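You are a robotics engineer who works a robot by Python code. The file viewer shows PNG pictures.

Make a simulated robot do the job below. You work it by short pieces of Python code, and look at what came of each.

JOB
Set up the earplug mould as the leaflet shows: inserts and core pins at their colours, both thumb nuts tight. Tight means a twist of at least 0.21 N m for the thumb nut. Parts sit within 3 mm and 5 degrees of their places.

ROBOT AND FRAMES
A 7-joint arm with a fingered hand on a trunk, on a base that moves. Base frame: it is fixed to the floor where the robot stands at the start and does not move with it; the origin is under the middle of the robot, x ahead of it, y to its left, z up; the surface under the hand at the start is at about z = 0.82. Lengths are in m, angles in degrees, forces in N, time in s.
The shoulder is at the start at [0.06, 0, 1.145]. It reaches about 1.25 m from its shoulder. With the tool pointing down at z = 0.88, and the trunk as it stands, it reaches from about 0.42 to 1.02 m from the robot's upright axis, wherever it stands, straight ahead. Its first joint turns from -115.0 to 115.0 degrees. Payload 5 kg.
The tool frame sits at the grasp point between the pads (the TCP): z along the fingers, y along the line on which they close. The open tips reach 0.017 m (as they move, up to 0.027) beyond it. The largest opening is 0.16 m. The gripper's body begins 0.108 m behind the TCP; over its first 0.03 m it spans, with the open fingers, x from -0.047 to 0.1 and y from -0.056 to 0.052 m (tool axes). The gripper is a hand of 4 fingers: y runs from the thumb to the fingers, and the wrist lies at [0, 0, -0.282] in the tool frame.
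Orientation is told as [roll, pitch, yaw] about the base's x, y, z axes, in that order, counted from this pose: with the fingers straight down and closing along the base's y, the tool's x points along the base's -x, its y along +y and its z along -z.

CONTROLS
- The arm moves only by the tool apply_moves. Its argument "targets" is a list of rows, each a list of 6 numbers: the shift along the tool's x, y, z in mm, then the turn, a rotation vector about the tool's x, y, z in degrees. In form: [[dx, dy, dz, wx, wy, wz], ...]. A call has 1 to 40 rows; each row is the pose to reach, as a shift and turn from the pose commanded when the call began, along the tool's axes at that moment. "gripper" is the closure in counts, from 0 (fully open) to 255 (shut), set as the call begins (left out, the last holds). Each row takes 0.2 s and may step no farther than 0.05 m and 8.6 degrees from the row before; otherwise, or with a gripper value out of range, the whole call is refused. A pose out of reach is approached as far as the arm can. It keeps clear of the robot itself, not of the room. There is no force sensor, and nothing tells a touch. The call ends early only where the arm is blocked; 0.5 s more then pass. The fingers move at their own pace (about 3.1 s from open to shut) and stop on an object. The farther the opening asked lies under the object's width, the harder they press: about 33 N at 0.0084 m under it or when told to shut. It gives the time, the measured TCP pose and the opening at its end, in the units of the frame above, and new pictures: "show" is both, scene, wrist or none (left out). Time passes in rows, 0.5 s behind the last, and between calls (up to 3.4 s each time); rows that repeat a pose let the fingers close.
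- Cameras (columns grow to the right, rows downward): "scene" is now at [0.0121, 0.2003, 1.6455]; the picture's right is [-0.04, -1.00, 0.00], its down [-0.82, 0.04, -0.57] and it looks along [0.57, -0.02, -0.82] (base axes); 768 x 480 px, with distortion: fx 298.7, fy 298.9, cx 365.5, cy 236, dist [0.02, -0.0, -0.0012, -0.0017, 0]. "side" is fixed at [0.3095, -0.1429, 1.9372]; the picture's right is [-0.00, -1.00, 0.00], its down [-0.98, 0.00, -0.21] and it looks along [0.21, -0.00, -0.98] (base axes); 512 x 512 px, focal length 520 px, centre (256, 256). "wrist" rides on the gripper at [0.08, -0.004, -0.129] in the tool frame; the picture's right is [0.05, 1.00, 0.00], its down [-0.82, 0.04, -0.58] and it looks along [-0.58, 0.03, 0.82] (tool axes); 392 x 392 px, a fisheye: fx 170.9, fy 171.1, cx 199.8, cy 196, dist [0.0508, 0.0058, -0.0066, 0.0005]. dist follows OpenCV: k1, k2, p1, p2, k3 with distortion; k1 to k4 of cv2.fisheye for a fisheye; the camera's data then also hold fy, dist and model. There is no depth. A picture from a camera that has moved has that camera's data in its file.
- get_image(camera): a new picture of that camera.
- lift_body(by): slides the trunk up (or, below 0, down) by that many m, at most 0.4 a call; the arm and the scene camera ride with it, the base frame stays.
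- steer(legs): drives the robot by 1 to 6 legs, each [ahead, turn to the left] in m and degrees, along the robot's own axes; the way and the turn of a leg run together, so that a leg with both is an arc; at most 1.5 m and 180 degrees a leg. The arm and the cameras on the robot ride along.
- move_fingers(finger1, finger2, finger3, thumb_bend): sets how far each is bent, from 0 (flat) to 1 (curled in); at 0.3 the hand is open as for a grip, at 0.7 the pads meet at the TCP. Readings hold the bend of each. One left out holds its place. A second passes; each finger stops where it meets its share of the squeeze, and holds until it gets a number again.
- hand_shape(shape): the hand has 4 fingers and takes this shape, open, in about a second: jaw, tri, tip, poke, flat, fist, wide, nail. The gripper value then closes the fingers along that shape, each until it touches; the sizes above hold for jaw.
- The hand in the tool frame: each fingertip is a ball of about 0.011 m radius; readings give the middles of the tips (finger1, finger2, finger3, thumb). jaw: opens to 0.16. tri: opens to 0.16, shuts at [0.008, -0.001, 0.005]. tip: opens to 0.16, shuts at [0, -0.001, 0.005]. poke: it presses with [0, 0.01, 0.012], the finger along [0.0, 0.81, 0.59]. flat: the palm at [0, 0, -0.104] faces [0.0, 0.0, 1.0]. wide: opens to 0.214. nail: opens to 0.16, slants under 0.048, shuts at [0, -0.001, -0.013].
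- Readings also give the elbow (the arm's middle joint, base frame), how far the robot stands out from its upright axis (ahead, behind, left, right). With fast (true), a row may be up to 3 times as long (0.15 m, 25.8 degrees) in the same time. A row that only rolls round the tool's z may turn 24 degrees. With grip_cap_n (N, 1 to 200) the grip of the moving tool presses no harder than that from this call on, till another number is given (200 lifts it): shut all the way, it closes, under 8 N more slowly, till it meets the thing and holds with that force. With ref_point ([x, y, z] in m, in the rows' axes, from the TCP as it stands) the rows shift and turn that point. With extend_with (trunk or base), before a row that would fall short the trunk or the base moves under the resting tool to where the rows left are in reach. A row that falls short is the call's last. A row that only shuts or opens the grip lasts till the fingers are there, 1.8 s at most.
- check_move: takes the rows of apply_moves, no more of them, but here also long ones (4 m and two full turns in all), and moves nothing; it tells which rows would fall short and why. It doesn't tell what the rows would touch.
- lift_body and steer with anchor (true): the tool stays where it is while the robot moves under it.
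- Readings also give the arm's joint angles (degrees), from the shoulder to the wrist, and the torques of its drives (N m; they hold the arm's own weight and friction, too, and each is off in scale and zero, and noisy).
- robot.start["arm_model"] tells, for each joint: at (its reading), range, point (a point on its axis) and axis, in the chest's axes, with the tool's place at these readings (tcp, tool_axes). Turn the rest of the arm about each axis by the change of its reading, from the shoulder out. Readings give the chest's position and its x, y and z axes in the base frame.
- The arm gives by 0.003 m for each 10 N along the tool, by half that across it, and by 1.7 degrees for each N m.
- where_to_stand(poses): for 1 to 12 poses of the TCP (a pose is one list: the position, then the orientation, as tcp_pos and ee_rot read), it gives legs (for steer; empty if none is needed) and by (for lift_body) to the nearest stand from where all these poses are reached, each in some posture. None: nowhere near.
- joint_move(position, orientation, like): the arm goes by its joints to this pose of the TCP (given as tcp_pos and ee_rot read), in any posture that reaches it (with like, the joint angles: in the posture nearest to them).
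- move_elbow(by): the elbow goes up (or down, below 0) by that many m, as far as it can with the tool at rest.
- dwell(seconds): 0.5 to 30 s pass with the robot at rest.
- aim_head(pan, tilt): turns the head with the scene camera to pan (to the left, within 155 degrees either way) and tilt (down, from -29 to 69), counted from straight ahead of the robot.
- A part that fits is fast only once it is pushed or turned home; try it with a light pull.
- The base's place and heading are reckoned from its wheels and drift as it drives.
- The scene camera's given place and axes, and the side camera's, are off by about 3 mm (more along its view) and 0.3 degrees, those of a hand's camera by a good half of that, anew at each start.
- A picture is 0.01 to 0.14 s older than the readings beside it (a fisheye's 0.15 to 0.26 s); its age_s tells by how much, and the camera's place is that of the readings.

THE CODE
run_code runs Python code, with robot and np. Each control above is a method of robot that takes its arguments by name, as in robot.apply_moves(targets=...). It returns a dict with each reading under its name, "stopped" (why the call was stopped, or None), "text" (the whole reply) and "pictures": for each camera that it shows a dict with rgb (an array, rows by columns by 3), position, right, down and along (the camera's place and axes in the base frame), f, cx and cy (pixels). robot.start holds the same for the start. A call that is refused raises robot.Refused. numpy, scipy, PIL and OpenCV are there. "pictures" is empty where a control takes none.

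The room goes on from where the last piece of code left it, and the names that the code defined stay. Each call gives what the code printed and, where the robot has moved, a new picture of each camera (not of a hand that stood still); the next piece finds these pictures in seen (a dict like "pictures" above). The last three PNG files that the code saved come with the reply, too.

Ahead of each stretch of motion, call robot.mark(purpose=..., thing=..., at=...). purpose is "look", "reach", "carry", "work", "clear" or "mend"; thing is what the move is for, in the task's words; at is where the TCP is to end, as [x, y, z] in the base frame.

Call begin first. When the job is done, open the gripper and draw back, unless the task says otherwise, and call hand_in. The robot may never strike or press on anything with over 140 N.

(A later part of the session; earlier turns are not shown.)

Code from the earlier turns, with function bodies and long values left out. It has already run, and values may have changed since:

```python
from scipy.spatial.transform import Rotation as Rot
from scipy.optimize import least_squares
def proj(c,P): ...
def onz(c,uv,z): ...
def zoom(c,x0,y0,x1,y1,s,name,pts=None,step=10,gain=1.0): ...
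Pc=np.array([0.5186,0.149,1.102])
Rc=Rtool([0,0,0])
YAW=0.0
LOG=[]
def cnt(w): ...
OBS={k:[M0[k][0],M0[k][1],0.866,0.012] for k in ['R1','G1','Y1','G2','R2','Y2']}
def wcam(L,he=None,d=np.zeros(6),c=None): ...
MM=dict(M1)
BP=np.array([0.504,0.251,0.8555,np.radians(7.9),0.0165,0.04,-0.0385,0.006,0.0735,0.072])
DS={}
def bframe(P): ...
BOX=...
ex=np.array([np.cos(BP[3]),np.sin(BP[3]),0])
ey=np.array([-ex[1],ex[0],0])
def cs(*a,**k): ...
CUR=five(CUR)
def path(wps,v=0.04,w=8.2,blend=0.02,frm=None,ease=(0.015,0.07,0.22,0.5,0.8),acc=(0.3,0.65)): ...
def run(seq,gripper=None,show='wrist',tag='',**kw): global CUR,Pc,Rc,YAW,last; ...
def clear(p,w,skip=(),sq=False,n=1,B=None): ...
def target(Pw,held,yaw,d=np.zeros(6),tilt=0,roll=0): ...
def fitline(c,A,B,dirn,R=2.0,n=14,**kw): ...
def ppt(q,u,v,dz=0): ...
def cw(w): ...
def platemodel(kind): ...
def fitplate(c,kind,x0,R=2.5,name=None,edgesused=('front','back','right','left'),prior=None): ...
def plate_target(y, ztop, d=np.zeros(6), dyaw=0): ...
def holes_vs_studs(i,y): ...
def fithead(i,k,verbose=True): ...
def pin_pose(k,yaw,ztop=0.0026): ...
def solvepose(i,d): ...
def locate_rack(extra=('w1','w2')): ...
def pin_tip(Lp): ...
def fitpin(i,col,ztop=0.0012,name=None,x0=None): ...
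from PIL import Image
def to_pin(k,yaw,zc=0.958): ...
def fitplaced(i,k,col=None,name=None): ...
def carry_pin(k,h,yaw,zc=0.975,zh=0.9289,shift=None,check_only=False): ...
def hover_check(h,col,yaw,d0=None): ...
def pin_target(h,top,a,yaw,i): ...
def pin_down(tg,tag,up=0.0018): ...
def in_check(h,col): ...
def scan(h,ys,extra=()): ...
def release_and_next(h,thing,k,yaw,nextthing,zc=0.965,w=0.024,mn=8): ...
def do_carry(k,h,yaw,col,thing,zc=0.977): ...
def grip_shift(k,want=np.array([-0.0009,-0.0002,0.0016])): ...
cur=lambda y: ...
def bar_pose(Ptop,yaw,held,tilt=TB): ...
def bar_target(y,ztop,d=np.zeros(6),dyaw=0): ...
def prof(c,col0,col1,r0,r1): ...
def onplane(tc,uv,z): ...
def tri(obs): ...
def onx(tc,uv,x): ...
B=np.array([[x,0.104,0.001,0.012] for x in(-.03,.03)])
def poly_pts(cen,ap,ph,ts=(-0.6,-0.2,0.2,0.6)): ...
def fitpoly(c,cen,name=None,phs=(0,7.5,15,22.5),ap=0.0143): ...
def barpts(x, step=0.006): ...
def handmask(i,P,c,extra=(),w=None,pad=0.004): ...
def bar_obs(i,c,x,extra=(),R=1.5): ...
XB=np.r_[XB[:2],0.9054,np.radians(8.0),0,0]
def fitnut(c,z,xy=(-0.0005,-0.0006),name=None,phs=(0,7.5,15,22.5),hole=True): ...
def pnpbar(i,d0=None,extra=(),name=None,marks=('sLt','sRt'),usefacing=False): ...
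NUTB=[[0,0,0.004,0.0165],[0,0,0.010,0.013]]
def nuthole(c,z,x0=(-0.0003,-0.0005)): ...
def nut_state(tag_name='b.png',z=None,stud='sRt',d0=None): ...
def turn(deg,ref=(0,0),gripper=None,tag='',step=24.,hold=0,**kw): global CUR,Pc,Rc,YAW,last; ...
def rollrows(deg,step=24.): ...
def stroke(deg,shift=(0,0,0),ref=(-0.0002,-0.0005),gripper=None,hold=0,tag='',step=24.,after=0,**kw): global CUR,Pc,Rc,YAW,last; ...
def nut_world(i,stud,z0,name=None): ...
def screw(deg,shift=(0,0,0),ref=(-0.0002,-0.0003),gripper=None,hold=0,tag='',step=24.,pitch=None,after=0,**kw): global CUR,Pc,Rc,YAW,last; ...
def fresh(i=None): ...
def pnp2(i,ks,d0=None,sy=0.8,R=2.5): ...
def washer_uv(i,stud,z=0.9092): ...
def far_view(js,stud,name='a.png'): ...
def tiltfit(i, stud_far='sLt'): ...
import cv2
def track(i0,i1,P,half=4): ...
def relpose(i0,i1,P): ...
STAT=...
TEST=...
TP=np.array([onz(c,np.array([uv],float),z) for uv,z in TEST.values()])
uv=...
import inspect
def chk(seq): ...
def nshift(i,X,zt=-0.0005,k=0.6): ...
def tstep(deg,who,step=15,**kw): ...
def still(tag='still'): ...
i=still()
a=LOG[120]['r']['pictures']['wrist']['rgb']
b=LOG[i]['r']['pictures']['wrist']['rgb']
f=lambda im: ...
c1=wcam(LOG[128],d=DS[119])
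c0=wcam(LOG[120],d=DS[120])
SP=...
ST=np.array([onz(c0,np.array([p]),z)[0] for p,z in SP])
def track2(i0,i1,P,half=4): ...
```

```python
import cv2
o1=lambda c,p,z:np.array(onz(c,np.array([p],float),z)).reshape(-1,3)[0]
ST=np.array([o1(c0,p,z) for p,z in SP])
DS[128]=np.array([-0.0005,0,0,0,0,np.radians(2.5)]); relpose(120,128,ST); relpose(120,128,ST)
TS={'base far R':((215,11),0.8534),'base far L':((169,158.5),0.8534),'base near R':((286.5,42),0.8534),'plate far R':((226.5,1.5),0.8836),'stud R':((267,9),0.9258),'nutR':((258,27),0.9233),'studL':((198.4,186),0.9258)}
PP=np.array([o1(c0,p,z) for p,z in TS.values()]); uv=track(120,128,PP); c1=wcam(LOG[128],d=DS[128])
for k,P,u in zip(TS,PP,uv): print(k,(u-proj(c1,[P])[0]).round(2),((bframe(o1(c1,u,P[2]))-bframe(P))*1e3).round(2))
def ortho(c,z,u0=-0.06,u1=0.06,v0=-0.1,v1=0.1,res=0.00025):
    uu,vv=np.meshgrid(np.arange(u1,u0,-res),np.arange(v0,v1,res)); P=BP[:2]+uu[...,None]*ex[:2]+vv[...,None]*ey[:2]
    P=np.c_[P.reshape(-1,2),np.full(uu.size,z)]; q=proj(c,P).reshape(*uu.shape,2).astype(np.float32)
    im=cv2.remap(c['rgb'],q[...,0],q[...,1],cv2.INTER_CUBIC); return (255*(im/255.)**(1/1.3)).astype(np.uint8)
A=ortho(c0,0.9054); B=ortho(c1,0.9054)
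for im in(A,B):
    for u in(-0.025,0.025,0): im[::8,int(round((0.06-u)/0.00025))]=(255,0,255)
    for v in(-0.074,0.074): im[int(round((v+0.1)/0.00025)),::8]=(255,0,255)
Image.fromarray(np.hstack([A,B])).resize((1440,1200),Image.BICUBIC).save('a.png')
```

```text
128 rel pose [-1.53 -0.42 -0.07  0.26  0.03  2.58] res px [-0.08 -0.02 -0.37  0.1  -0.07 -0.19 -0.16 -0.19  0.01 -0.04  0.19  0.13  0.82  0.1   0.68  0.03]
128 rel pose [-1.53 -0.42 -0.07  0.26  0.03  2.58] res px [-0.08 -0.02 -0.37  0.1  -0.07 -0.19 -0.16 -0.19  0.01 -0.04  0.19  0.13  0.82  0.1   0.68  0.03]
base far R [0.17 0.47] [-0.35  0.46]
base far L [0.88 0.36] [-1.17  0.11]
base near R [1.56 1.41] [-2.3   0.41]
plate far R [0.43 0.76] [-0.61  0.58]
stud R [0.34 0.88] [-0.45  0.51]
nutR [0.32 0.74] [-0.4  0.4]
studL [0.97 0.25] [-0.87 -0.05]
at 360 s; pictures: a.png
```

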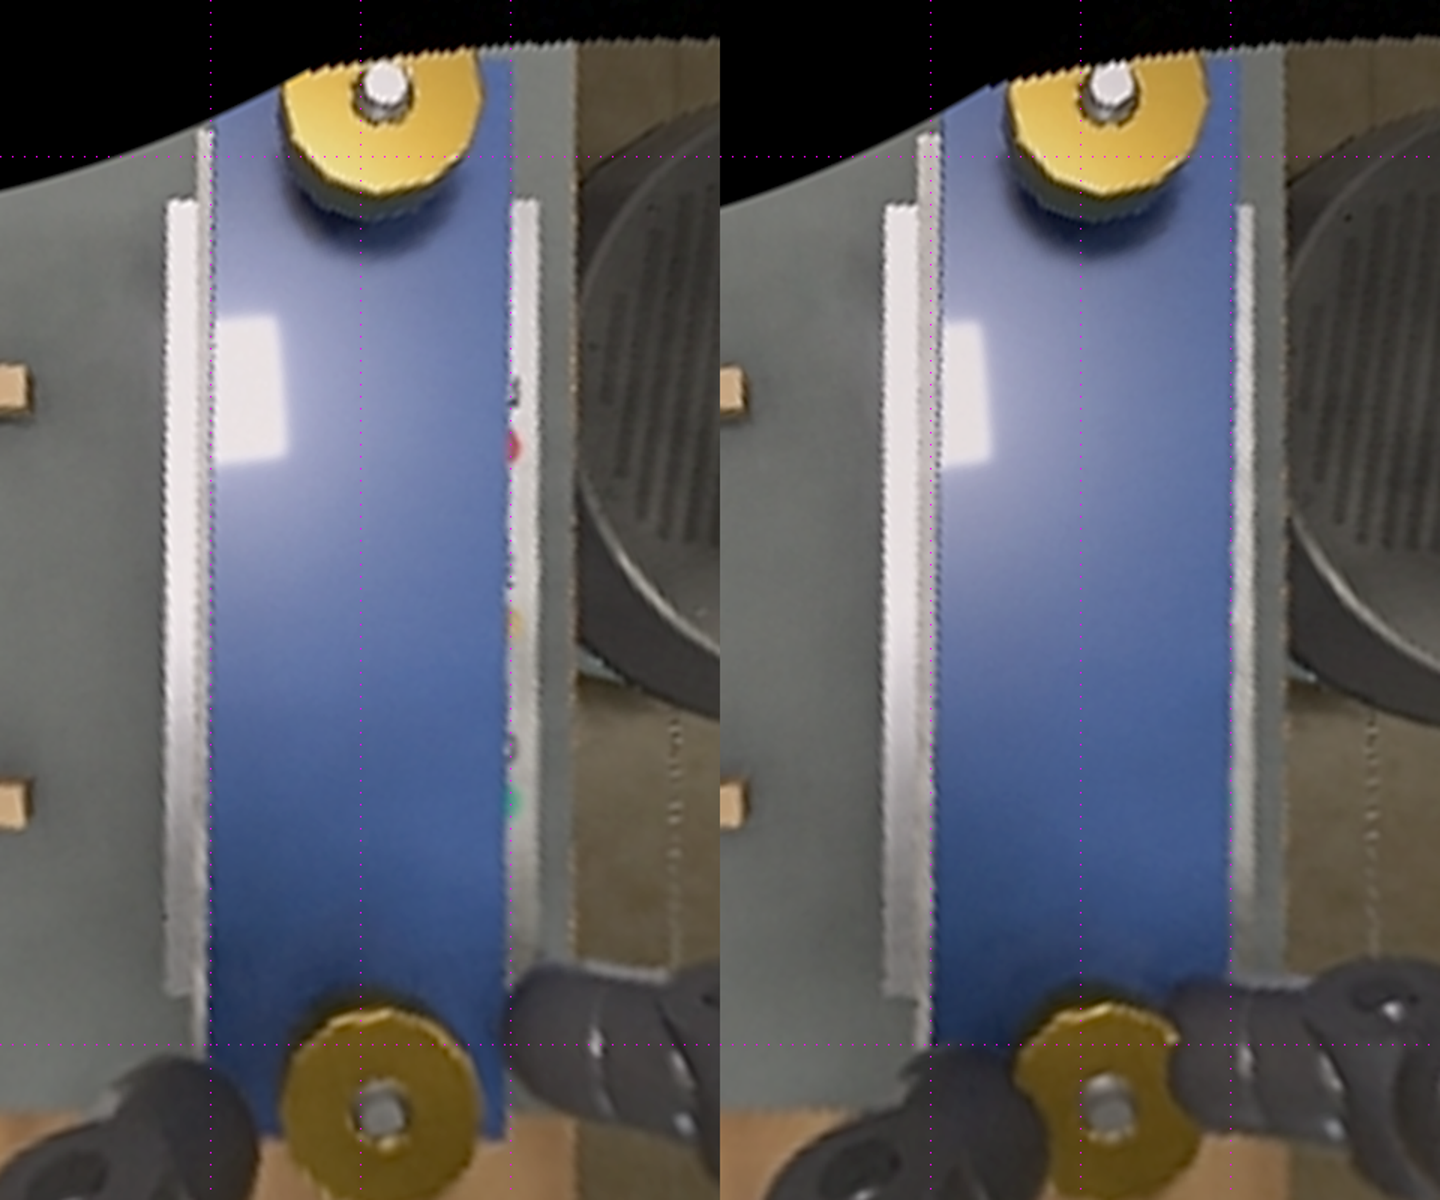

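```python
r=stroke(-360,gripper=cnt(0.038),hold=2,ref=(-0.0002,-0.0003),shift=(0,0,0.0005),tag='back L4'); i=len(LOG)-1
DS[i]=DS[120].copy(); relpose(120,i,ST)
X,ph=nut_world(i,'sLt',0.9228,'b.png'); iL1=i
c1=wcam(LOG[i],d=DS[i]); uv=track(120,i,PP)
for k,P,u in zip(TS,PP,uv): print(k,(u-proj(c1,[P])[0]).round(2),((bframe(o1(c1,u,P[2]))-bframe(P))*1e3).round(2))
def two(cA,cB,name='a.png'):
    A=ortho(cA,0.9054); B=ortho(cB,0.9054)
    for im in(A,B):
        for u in(-0.025,0.025,0): im[::8,int(round((0.06-u)/0.00025))]=(255,0,255)
        for v in(-0.074,0.074): im[int(round((v+0.1)/0.00025)),::8]=(255,0,255)
    Image.fromarray(np.hstack([A,B])).resize((1440,1200),Image.BICUBIC).save(name)
two(c0,c1)
```

```text
129 back L4 rows 18 t 365.8 cmd [  0.4927   0.3248   0.9222 113.       0.       0.    ] err mm [0.4 0.3 0.2] [-0.3  0.1  0.2] w 0.0377 [0.02, 0.6, 0.02, 0.61] tq [-0.14, -27.77, 8.9, -10.02, 0.11, 0.09, -0.24] 
129 rel pose [-1.63 -0.93 -0.27  0.01 -0.03 -0.09] res px [-0.1  -0.3   0.22  0.18  0.03  0.1  -0.21  0.07  0.07  0.01  0.   -0.09 -1.31 -0.23  0.7   0.07]
nut top z 0.9236 miss 0.63 ap 14.61 flat normal 5.2 hand yaw mod 30 23.0 nut in tool [-0.53 -0.92 -1.64] cost 1.28
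base far R [12.39 -3.23] [-10.39  -8.32]
base far L [4.92 4.57] [-7.42  4.36]
base near R [-2.23 -2.98] [ 3.54 -1.91]
plate far R [-0.97  1.62] [0.25 1.96]
stud R [-1.93  0.35] [1.1  0.96]
nutR [-3.47  2.06] [1.66 2.58]
studL [-0.48 -2.75] [ 1.21 -2.51]
at 366 s; pictures: scene, wrist, side, b.png, a.png
```

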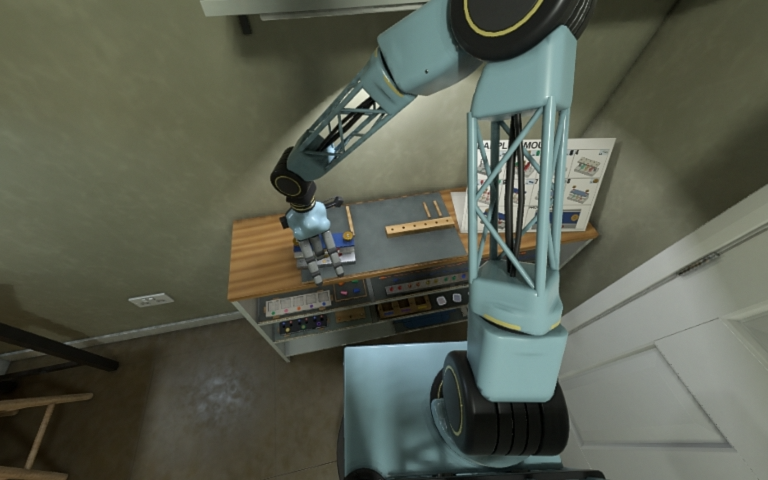

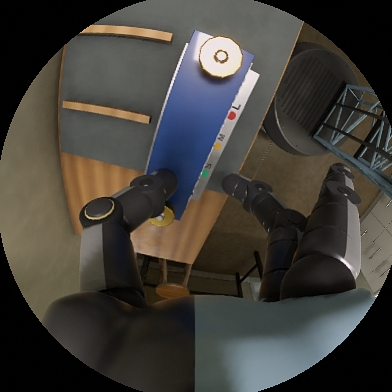

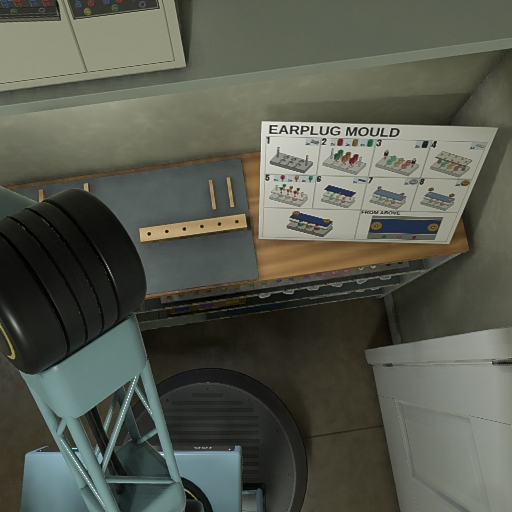

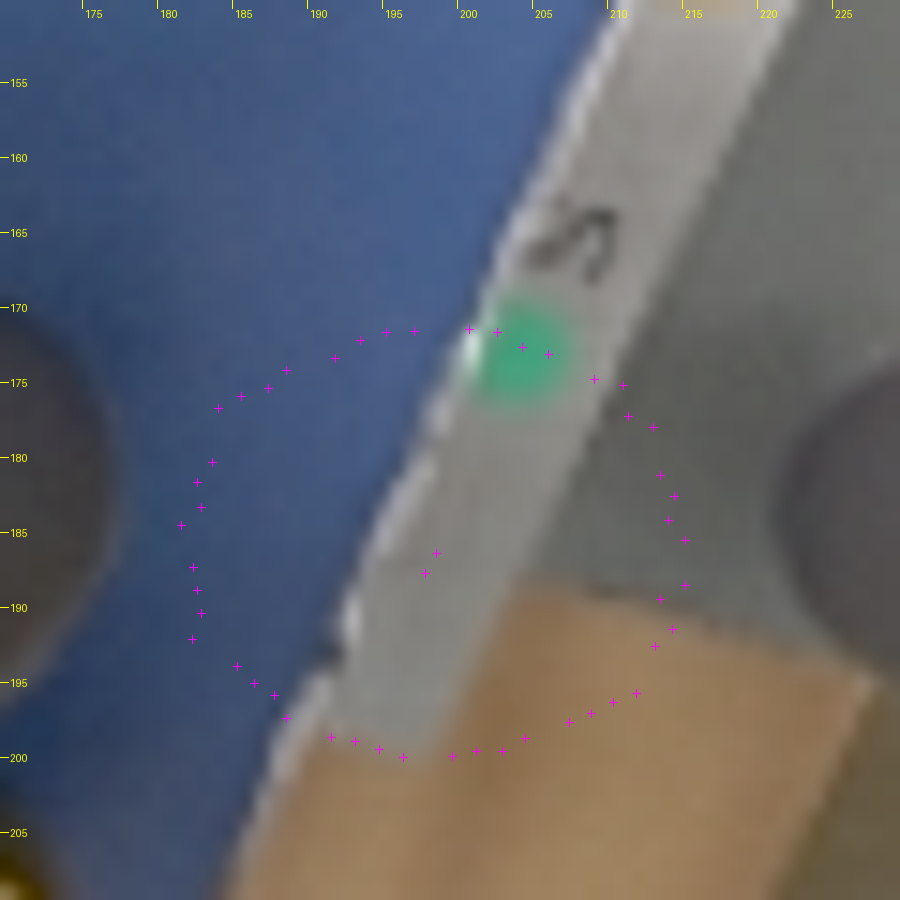

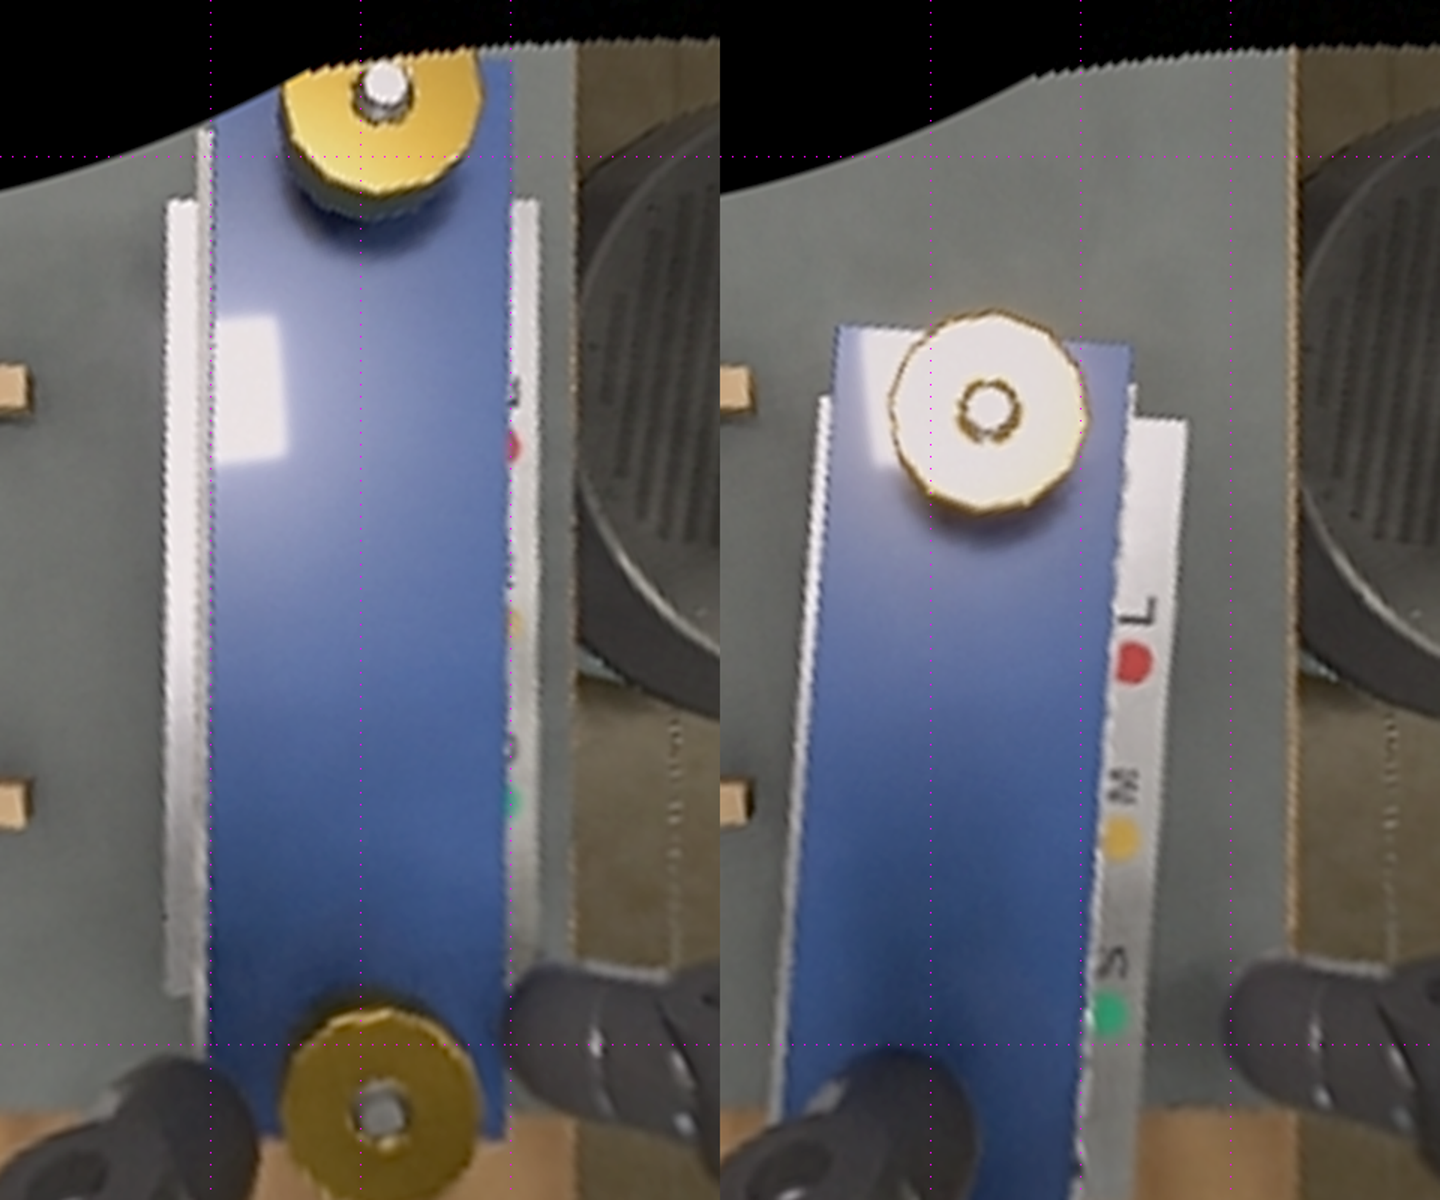

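```python
import copy
MM0=copy.deepcopy(MM); XB0=XB.copy(); BP0=BP.copy(); ex0=ex.copy(); ey0=ey.copy(); BOX0=copy.deepcopy(BOX)
print(BP,ex,ey,list(MM.keys()))
r=LOG[129]['r']; print(r['fingertips'],r['tcp_pos'],r['joint torques'])
for j in (116,118,120): print(j,LOG[j]['r']['fingertips'][1],LOG[j]['r']['fingertips'][3],LOG[j]['r']['tcp_pos'],LOG[j]['r']['joint torques'])
c1=wcam(LOG[129],d=DS[129]); zoom(c1,130,15,280,245,6,'a.png',gain=1.2)
sc1=seen['scene']; zoom(sc1,280,200,400,295,10,'b.png',gain=1.2)
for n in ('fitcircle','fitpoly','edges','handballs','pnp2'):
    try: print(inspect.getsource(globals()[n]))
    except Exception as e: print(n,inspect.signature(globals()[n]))
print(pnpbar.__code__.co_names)
```

```text
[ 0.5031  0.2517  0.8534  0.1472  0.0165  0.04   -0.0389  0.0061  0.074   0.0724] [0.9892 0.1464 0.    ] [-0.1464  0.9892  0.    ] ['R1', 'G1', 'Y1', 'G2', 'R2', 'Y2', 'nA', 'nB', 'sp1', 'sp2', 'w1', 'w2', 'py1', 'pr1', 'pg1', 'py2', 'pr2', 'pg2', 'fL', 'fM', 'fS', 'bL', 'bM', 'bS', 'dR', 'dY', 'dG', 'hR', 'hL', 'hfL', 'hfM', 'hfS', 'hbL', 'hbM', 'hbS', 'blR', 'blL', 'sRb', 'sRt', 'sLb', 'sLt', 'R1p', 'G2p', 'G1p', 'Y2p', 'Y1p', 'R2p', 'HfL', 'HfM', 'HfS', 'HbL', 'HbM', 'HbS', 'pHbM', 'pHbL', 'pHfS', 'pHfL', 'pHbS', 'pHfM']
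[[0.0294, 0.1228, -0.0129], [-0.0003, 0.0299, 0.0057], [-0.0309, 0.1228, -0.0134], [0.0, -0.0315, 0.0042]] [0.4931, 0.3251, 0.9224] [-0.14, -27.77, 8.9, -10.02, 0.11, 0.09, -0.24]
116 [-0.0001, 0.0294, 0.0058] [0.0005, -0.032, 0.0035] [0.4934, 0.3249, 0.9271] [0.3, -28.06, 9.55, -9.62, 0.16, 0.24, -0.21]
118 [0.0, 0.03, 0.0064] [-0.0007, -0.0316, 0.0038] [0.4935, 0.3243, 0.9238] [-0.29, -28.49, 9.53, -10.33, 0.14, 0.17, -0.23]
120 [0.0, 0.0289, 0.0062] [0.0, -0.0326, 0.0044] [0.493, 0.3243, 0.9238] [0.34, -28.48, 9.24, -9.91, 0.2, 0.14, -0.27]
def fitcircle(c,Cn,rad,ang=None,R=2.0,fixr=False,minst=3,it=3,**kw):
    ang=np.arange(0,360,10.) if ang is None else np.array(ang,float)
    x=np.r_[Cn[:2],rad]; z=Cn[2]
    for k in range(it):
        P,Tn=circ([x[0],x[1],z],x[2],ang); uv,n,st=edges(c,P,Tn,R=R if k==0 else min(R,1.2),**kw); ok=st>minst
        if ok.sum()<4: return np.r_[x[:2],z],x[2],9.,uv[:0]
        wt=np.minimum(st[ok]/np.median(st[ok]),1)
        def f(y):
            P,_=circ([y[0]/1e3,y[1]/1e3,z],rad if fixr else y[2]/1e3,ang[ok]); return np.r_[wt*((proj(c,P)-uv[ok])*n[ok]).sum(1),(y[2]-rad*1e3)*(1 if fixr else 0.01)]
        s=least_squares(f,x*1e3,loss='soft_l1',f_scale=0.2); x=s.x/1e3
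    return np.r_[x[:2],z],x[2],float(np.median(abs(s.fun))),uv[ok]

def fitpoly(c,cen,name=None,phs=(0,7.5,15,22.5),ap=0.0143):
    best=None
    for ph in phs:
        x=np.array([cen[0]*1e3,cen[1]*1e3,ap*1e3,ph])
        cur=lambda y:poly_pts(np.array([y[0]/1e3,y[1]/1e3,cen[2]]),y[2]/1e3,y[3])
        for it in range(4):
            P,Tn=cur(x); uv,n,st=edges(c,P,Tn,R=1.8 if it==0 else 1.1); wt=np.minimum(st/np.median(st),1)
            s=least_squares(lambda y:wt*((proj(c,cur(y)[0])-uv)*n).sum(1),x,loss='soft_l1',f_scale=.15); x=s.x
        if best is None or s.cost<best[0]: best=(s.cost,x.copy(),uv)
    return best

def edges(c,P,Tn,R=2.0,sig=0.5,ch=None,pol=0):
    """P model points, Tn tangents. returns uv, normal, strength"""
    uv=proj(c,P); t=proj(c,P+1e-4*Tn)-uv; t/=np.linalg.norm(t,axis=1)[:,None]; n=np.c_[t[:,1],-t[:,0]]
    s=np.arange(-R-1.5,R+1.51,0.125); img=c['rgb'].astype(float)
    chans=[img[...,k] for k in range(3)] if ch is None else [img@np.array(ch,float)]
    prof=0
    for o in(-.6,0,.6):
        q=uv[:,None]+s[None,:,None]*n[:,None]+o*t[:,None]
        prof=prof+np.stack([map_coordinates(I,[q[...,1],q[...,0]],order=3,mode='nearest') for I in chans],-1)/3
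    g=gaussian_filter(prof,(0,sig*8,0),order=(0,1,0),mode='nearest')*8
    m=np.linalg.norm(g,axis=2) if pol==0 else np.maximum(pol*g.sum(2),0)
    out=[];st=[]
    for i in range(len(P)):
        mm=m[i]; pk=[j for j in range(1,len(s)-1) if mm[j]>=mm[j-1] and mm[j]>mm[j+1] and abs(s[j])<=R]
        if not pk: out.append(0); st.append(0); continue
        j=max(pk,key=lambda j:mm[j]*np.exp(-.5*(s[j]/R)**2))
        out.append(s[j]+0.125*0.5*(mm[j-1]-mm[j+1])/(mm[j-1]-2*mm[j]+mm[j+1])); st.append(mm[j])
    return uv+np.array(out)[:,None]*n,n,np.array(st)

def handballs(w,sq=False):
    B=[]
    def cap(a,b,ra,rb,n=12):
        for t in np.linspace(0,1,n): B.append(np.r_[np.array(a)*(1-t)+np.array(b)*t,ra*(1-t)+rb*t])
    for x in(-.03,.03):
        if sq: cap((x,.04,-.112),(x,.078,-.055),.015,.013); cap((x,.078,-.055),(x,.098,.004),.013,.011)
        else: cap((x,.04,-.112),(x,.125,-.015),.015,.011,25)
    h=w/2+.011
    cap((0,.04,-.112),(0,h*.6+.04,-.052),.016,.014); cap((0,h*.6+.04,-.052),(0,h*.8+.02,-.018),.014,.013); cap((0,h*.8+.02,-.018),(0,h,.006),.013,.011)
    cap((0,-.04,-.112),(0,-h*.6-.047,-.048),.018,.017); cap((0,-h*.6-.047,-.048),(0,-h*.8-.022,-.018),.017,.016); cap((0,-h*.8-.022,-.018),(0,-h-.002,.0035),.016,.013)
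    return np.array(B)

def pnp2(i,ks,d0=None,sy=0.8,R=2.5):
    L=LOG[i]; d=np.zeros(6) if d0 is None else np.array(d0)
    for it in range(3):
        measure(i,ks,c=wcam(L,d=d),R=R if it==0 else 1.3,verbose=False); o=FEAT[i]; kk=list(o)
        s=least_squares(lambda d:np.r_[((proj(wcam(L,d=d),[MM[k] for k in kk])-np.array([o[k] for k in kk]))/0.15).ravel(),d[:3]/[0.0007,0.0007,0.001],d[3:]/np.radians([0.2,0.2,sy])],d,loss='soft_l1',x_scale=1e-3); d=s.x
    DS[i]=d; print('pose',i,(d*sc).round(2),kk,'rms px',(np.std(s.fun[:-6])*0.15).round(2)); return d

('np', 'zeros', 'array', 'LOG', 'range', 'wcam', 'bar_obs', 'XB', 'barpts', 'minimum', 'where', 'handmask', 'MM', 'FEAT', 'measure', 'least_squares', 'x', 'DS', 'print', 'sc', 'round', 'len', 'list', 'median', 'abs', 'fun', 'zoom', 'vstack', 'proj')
at 366 s; pictures: a.png, b.png
```

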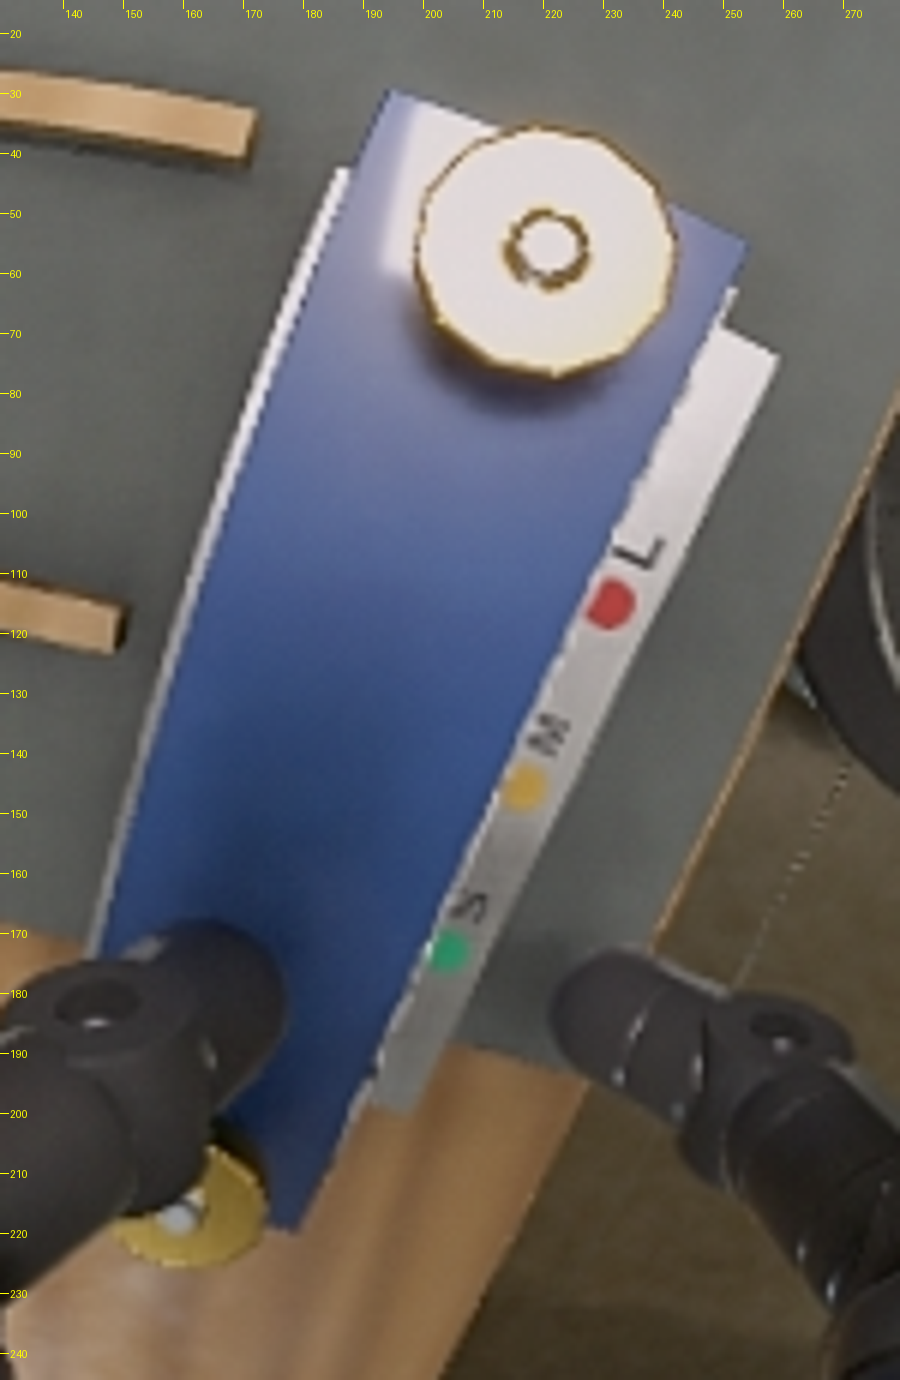

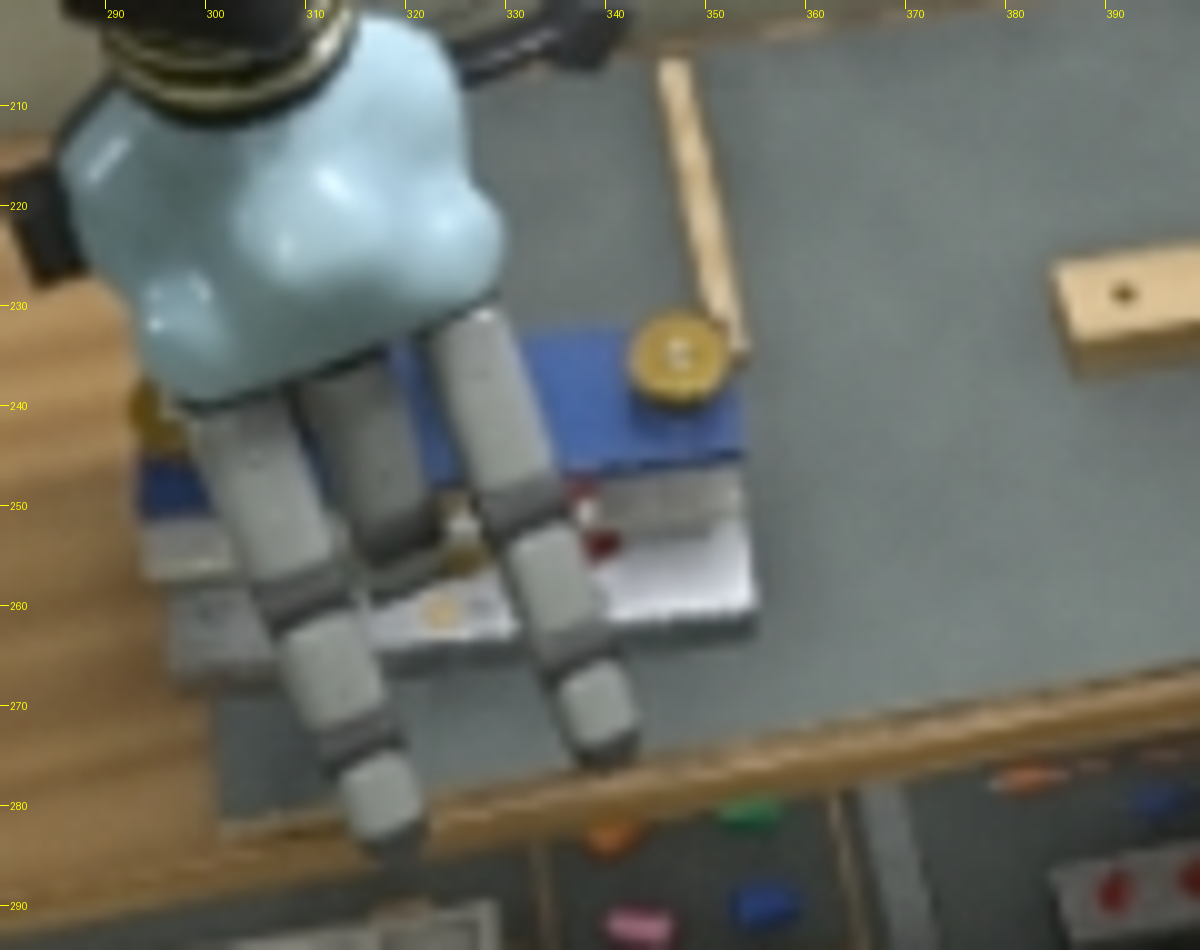

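```python
MK=[k for k in MM0 if k not in('nA','nB')]
def setmould(T):
    """T=(dx,dy,dtheta) about the original centre"""
    global BP,ex,ey,XB,TM
    TM=np.array(T,float); R=Rot.from_rotvec([0,0,T[2]]).as_matrix(); c=np.r_[BP0[:2],0]
    for k in MK: MM[k]=c+R@(np.array(MM0[k])-c)+np.r_[T[:2],0]
    BP=BP0.copy(); BP[:2]+=T[:2]; BP[3]+=T[2]; ex=R@ex0; ey=R@ey0
    XB=XB0.copy(); XB[:3]=c+R@(XB0[:3]-c)+np.r_[T[:2],0]; XB[3]+=T[2]
    OBS['sRt']=[*MM['sRt'][:2],0.9258,0.004]; OBS['sLt']=[*MM['sLt'][:2],0.9258,0.004]
    OBS['nB']=[*MM['sRt'][:2],0.9233,0.0148]; OBS['nA']=[*MM['sLt'][:2],0.9228,0.0148]
def mv(k,T):
    R=Rot.from_rotvec([0,0,T[2]]).as_matrix(); c=np.r_[BP0[:2],0]; return c+R@(np.array(MM0[k])-c)+np.r_[T[:2],0]
def blob(im,uv,ch,half=7):
    x,y=np.round(uv).astype(int); sub=im[y-half:y+half+1,x-half:x+half+1].astype(float)@np.array(ch,float)
    lo,hi=np.percentile(sub,20),sub[half-1:half+2,half-1:half+2].mean(); w=np.clip((sub-lo)/(hi-lo),0,1); w[w<0.2]=0
    yy,xx=np.mgrid[-half:half+1,-half:half+1]; return np.array([x+(w*xx).sum()/w.sum(),y+(w*yy).sum()/w.sum()])
im=c1['rgb']
ob={'dR':blob(im,(231,115),(1,-.5,-.5)),'dY':blob(im,(216.5,145.5),(.5,.5,-1)),'dG':blob(im,(204,173),(-1,1,0),6),'sRt':np.array([220.9,55.2]),'sLt':np.array([159,217.3])}
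for k in ob: print(k,ob[k].round(2),o1(c1,ob[k],MM0[k][2]).round(4),MM0[k].round(4))
s=least_squares(lambda T:np.concatenate([proj(c1,[mv(k,T)])[0]-ob[k] for k in ob]),[0.02,0.045,-0.04],x_scale=[1e-3,1e-3,1e-2]); print(s.x,np.degrees(s.x[2]),s.fun.round(2))
print('shift',np.linalg.norm(s.x[:2]),'u,v',s.x[:2]@ex0[:2],s.x[:2]@ey0[:2])
setmould(s.x); print(MM['sRt'],MM['sLt'])
co,x,uv=fitpoly(c1,np.r_[MM['sRt'][:2],0.9233]); print('right nut',x.round(2),co)
ft=np.array(LOG[129]['r']['fingertips']); W=Pc+DS[129][:3]+ft@Rc.T; print(W.round(4),bframe(W).round(4))
zoom(c1,130,15,280,245,6,'a.png',gain=1.2,pts=np.vstack([proj(c1,barpts(XB)[0]),proj(c1,[MM[k] for k in ob]),uv]))
```

```text
dR [231.53 115.32] [0.4811 0.2634 0.8534] [0.4696 0.2125 0.8534]
dY [217.67 146.47] [0.4772 0.3036 0.8534] [0.4638 0.2521 0.8534]
dG [203.79 172.75] [0.4761 0.3428 0.8534] [0.4579 0.2917 0.8534]
sRt [220.9  55.2] [0.5234 0.2264 0.9258] [0.514  0.1785 0.9258]
sLt [159.  217.3] [0.5122 0.3733 0.9258] [0.4923 0.3249 0.9258]
[ 0.0145  0.0484 -0.071 ] -4.066208303256191 [-0.2  -0.17 -0.75 -0.66  0.39  0.43  0.33  0.01 -0.    0.46]
shift 0.050509094676073556 u,v 0.021405535054968807 0.045749007792596594
[0.5232 0.2263 0.9258] [0.512  0.3739 0.9258]
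right nut [523.16 226.62  13.72  18.16] 0.21846625746658616
[[0.3895 0.2488 0.9349]
 [0.4634 0.3124 0.9163]
 [0.366  0.3043 0.9354]
 [0.5201 0.3361 0.9178]] [[-0.1316 -0.0414]
 [-0.0531  0.0164]
 [-0.1509  0.0157]
 [ 0.0052  0.0357]]
at 366 s; pictures: a.png
```

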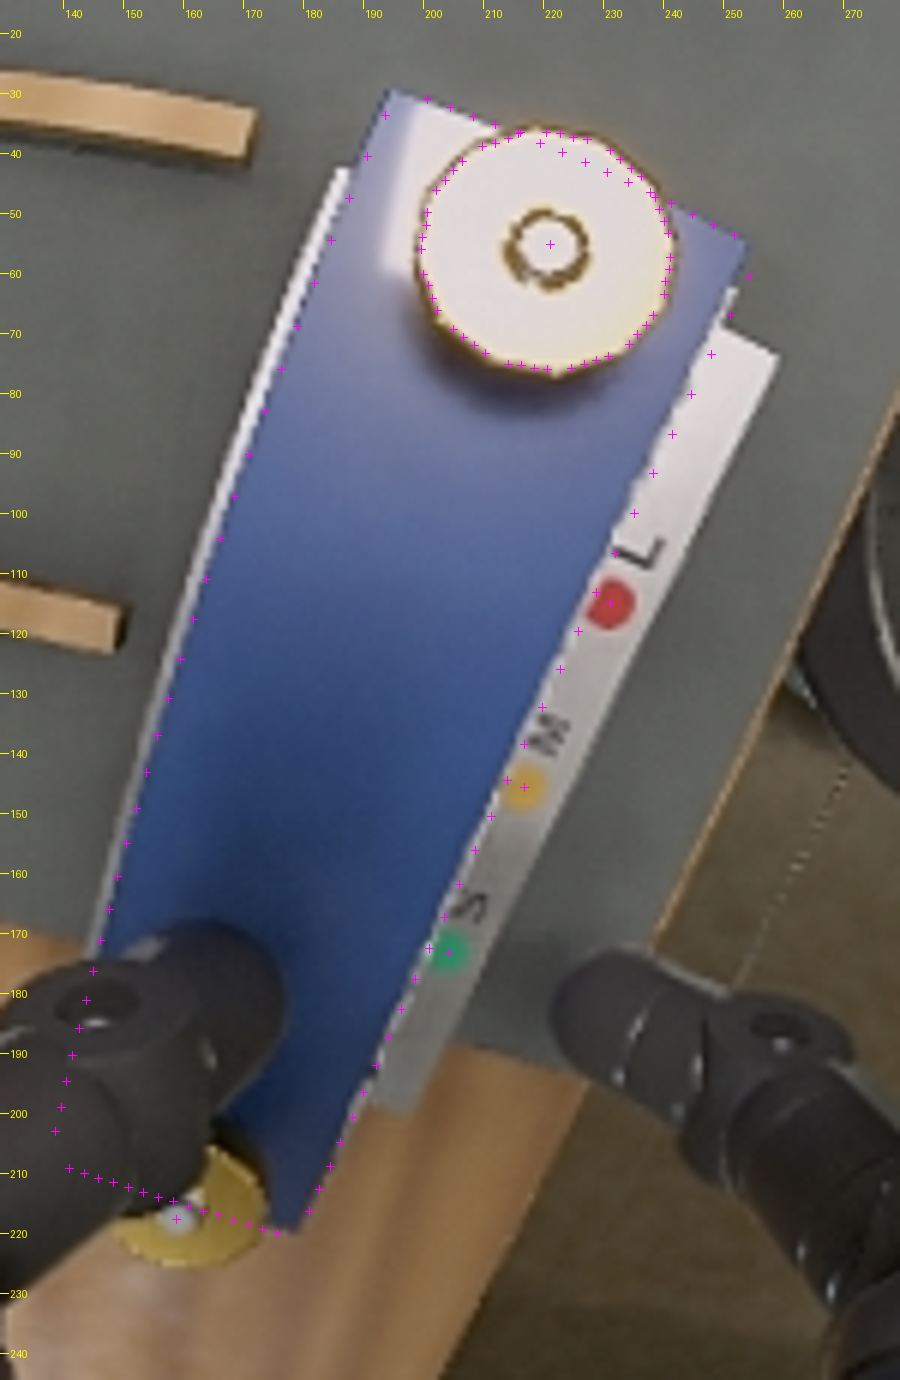

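```python
P0=CUR.copy()
pR=target([*MM['sRt'][:2],0.9246],[-0.0002,-0.0003,0],108,d=np.array([-0.001,-0.0003,0,0,0,0]))
wps=[np.r_[P0[:2],0.954,P0[3],0,0],np.r_[pR[:2],0.954,108,0,0],pR]
seq=path(wps,blend=[0.014,0.008],v=0.03)
for p in seq: print(p.round(4),cs(p,0.038,skip=('mat','rack','sticks','rest1','rest2'),n=3))
ok=all(clear(p,0.038,skip=('mat','rack','sticks','rest1','rest2','bar'))[0][0]>=3 for p in seq)
print(ok)
if ok:
    robot.mark(purpose='mend',thing='mould, by the right thumb nut',at=[float(v) for v in pR[:3]])
    r=run(seq,tag='at nB (mend)'); i=len(LOG)-1
    print(r['fingertips'],r['joint torques'],r["joints allow a turn about the tool's z of"])
    cen,ph=fitnut(r['pictures']['wrist'],0.0015,name='a.png')
```

```text
[  0.4927   0.3248   0.9307 113.       0.       0.    ] 9bar/11nA/21sLt
[  0.4933   0.3228   0.9486 112.9018   0.       0.    ] 21nA/26bar/28sLt
[  0.5013   0.2978   0.954  111.6283   0.       0.    ] 32bar/46nA/54plate
[  0.5098   0.271    0.954  110.2677   0.       0.    ] 32bar/35nB/44sRt
[  0.5183   0.2442   0.954  108.907    0.       0.    ] 20nB/27sRt/32bar
[  0.524    0.2264   0.9472 108.0028   0.       0.    ] 12nB/19sRt/25bar
[  0.524    0.2263   0.9332 108.       0.       0.    ] 4nB/11bar/14sRt
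[  0.524    0.2263   0.927  108.       0.       0.    ] 3nB/5bar/14sRt
[  0.524    0.2263   0.925  108.       0.       0.    ] 3bar/3nB/14sRt
[  0.524    0.2263   0.9246 108.       0.       0.    ] 2bar/3nB/14sRt
True
130 at nB (mend) rows 10 t 368.1 cmd [  0.524    0.2263   0.9246 108.       0.       0.    ] err mm [0.9 0.8 0.3] [-0.2 -0.1  0. ] w 0.0374 [0.02, 0.6, 0.02, 0.61] 
[[0.0294, 0.1228, -0.0129], [-0.0003, 0.0299, 0.0057], [-0.0309, 0.1228, -0.0134], [0.0, -0.0315, 0.0042]] [-0.12, -26.49, 8.85, -10.31, 0.01, 0.15, -0.2] [360.0, -60.0]
nut in tool [ 0.12 -1.43  1.5 ] ap 14.61 phase 0.4 cost 0.26
at 368 s; pictures: scene, wrist, side, a.png
```

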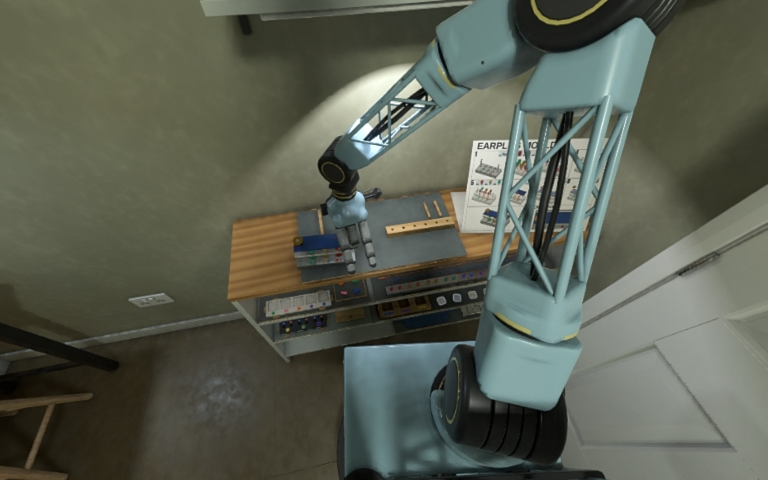

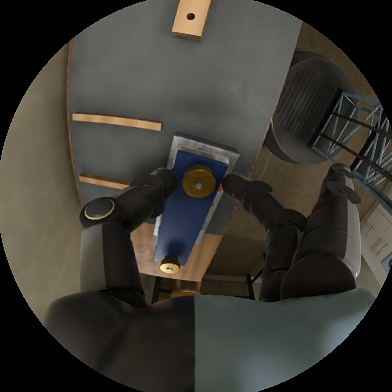

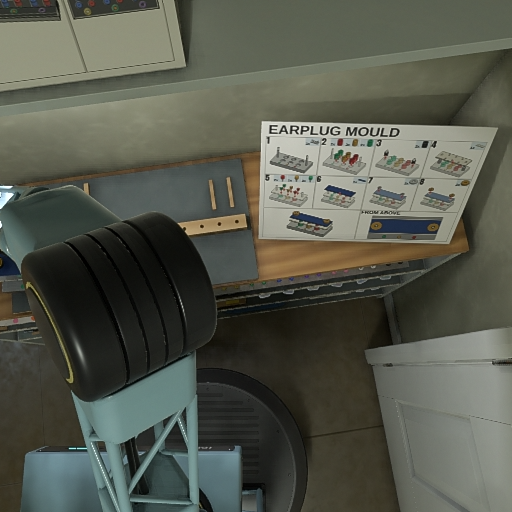

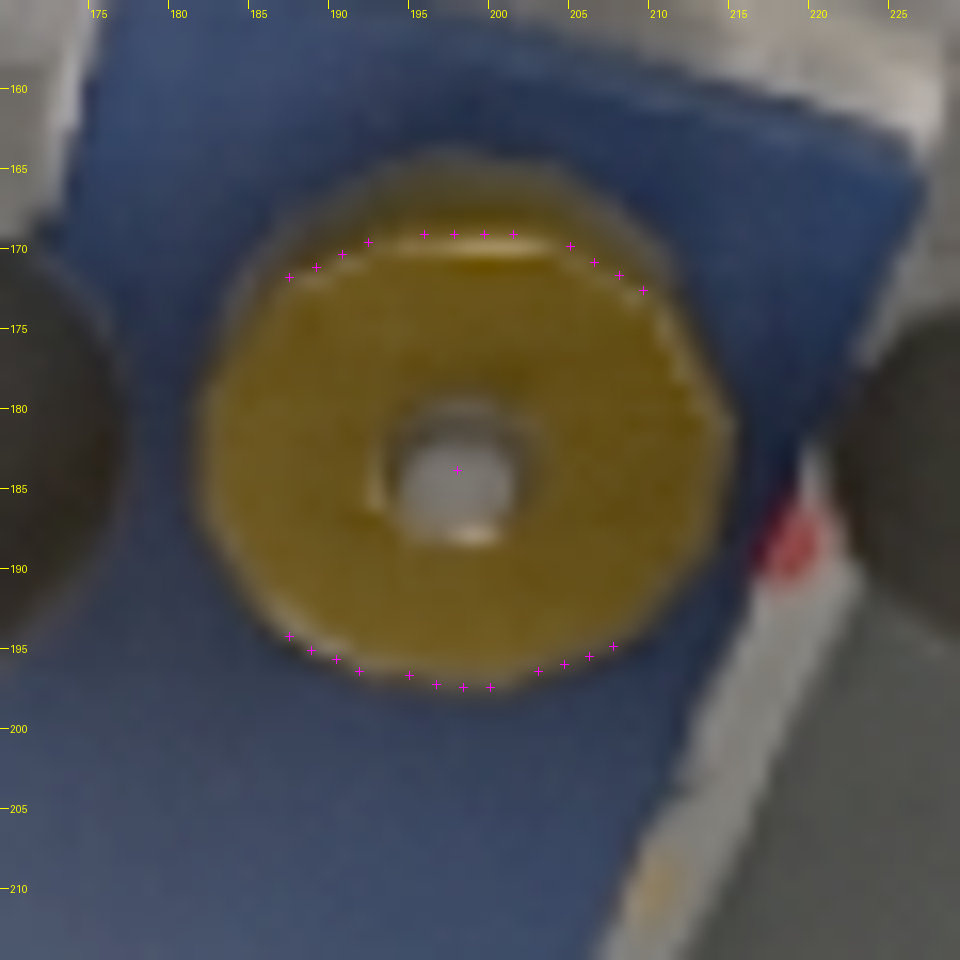

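```python
DS[130]=np.array([-0.001,0,0,0,0,0.]); relpose(104,130,STAT[[0,1,2,3,4,5,7]])
X,ph=nut_world(130,'sRt',0.9233)
sh=Rc@np.array([0.0002,-0.0009,0]); g0=np.r_[CUR[:2]+sh[:2],CUR[2:]]
goal=np.r_[g0[:2]+(MM0['sRt']-MM['sRt'])[:2],g0[2:]]
robot.mark(purpose='mend',thing='mould, by the right thumb nut',at=[float(v) for v in goal[:3]])
seq=[g0]*4+path([goal],frm=g0,v=0.009,ease=(0.25,0.6),acc=(0.3,0.65))
r=run(seq,gripper=cnt(0.016),grip_cap_n=14,tag='pull back'); i=len(LOG)-1
print(r['fingertips'],r['joint torques'])
DS[i]=DS[104].copy(); relpose(104,i,STAT[[0,1,2,3,4,5,7,8]])
c1=wcam(LOG[i],d=DS[i]); zoom(c1,120,110,260,300,6,'a.png',gain=1.2,pts=np.vstack([proj(c1,barpts(XB0)[0]),proj(c1,[MM0['sRt'],MM0['sLt']])]))
cen,ph=fitnut(r['pictures']['wrist'],0.0015,name='b.png')
```

```text
130 rel pose [-1.59  0.38 -0.82  0.04 -0.06  0.16] res px [-0.03  4.4  -0.06 -0.22  0.08 -0.04  0.02 -0.07  0.02  0.05  0.    0.09 -0.05 -0.04]
nut top z 0.923 miss 0.55 ap 14.48 flat normal 18.0 hand yaw mod 30 18.0 nut in tool [ 0.61 -1.2   0.78] cost 0.49
131 pull back rows 12 t 371.6 cmd [  0.5157   0.1786   0.9246 108.       0.       0.    ] err mm [-0.9 -0.5 -0.4] [-0.2 -0.1 -0.1] w 0.0153 [0.01, 0.66, 0.02, 0.66] 
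[[0.0304, 0.1236, -0.014], [0.0, 0.0175, 0.0062], [-0.0293, 0.1244, -0.015], [-0.0002, -0.0205, 0.0037]] [-0.26, -24.73, 7.64, -9.61, -0.04, 0.21, -0.22]
131 rel pose [-2.    1.18 -0.32 -0.06  0.02  0.03] res px [-0.1  -0.06  0.02 -0.05 -0.05  0.09  0.1  -0.1   0.12  0.2   0.22  0.02 -0.12  0.09 -0.3  -0.1 ]
nut in tool [ 0.07 -0.73  1.5 ] ap 14.12 phase 19.7 cost 0.52
at 372 s; pictures: scene, wrist, side, a.png, b.png
```

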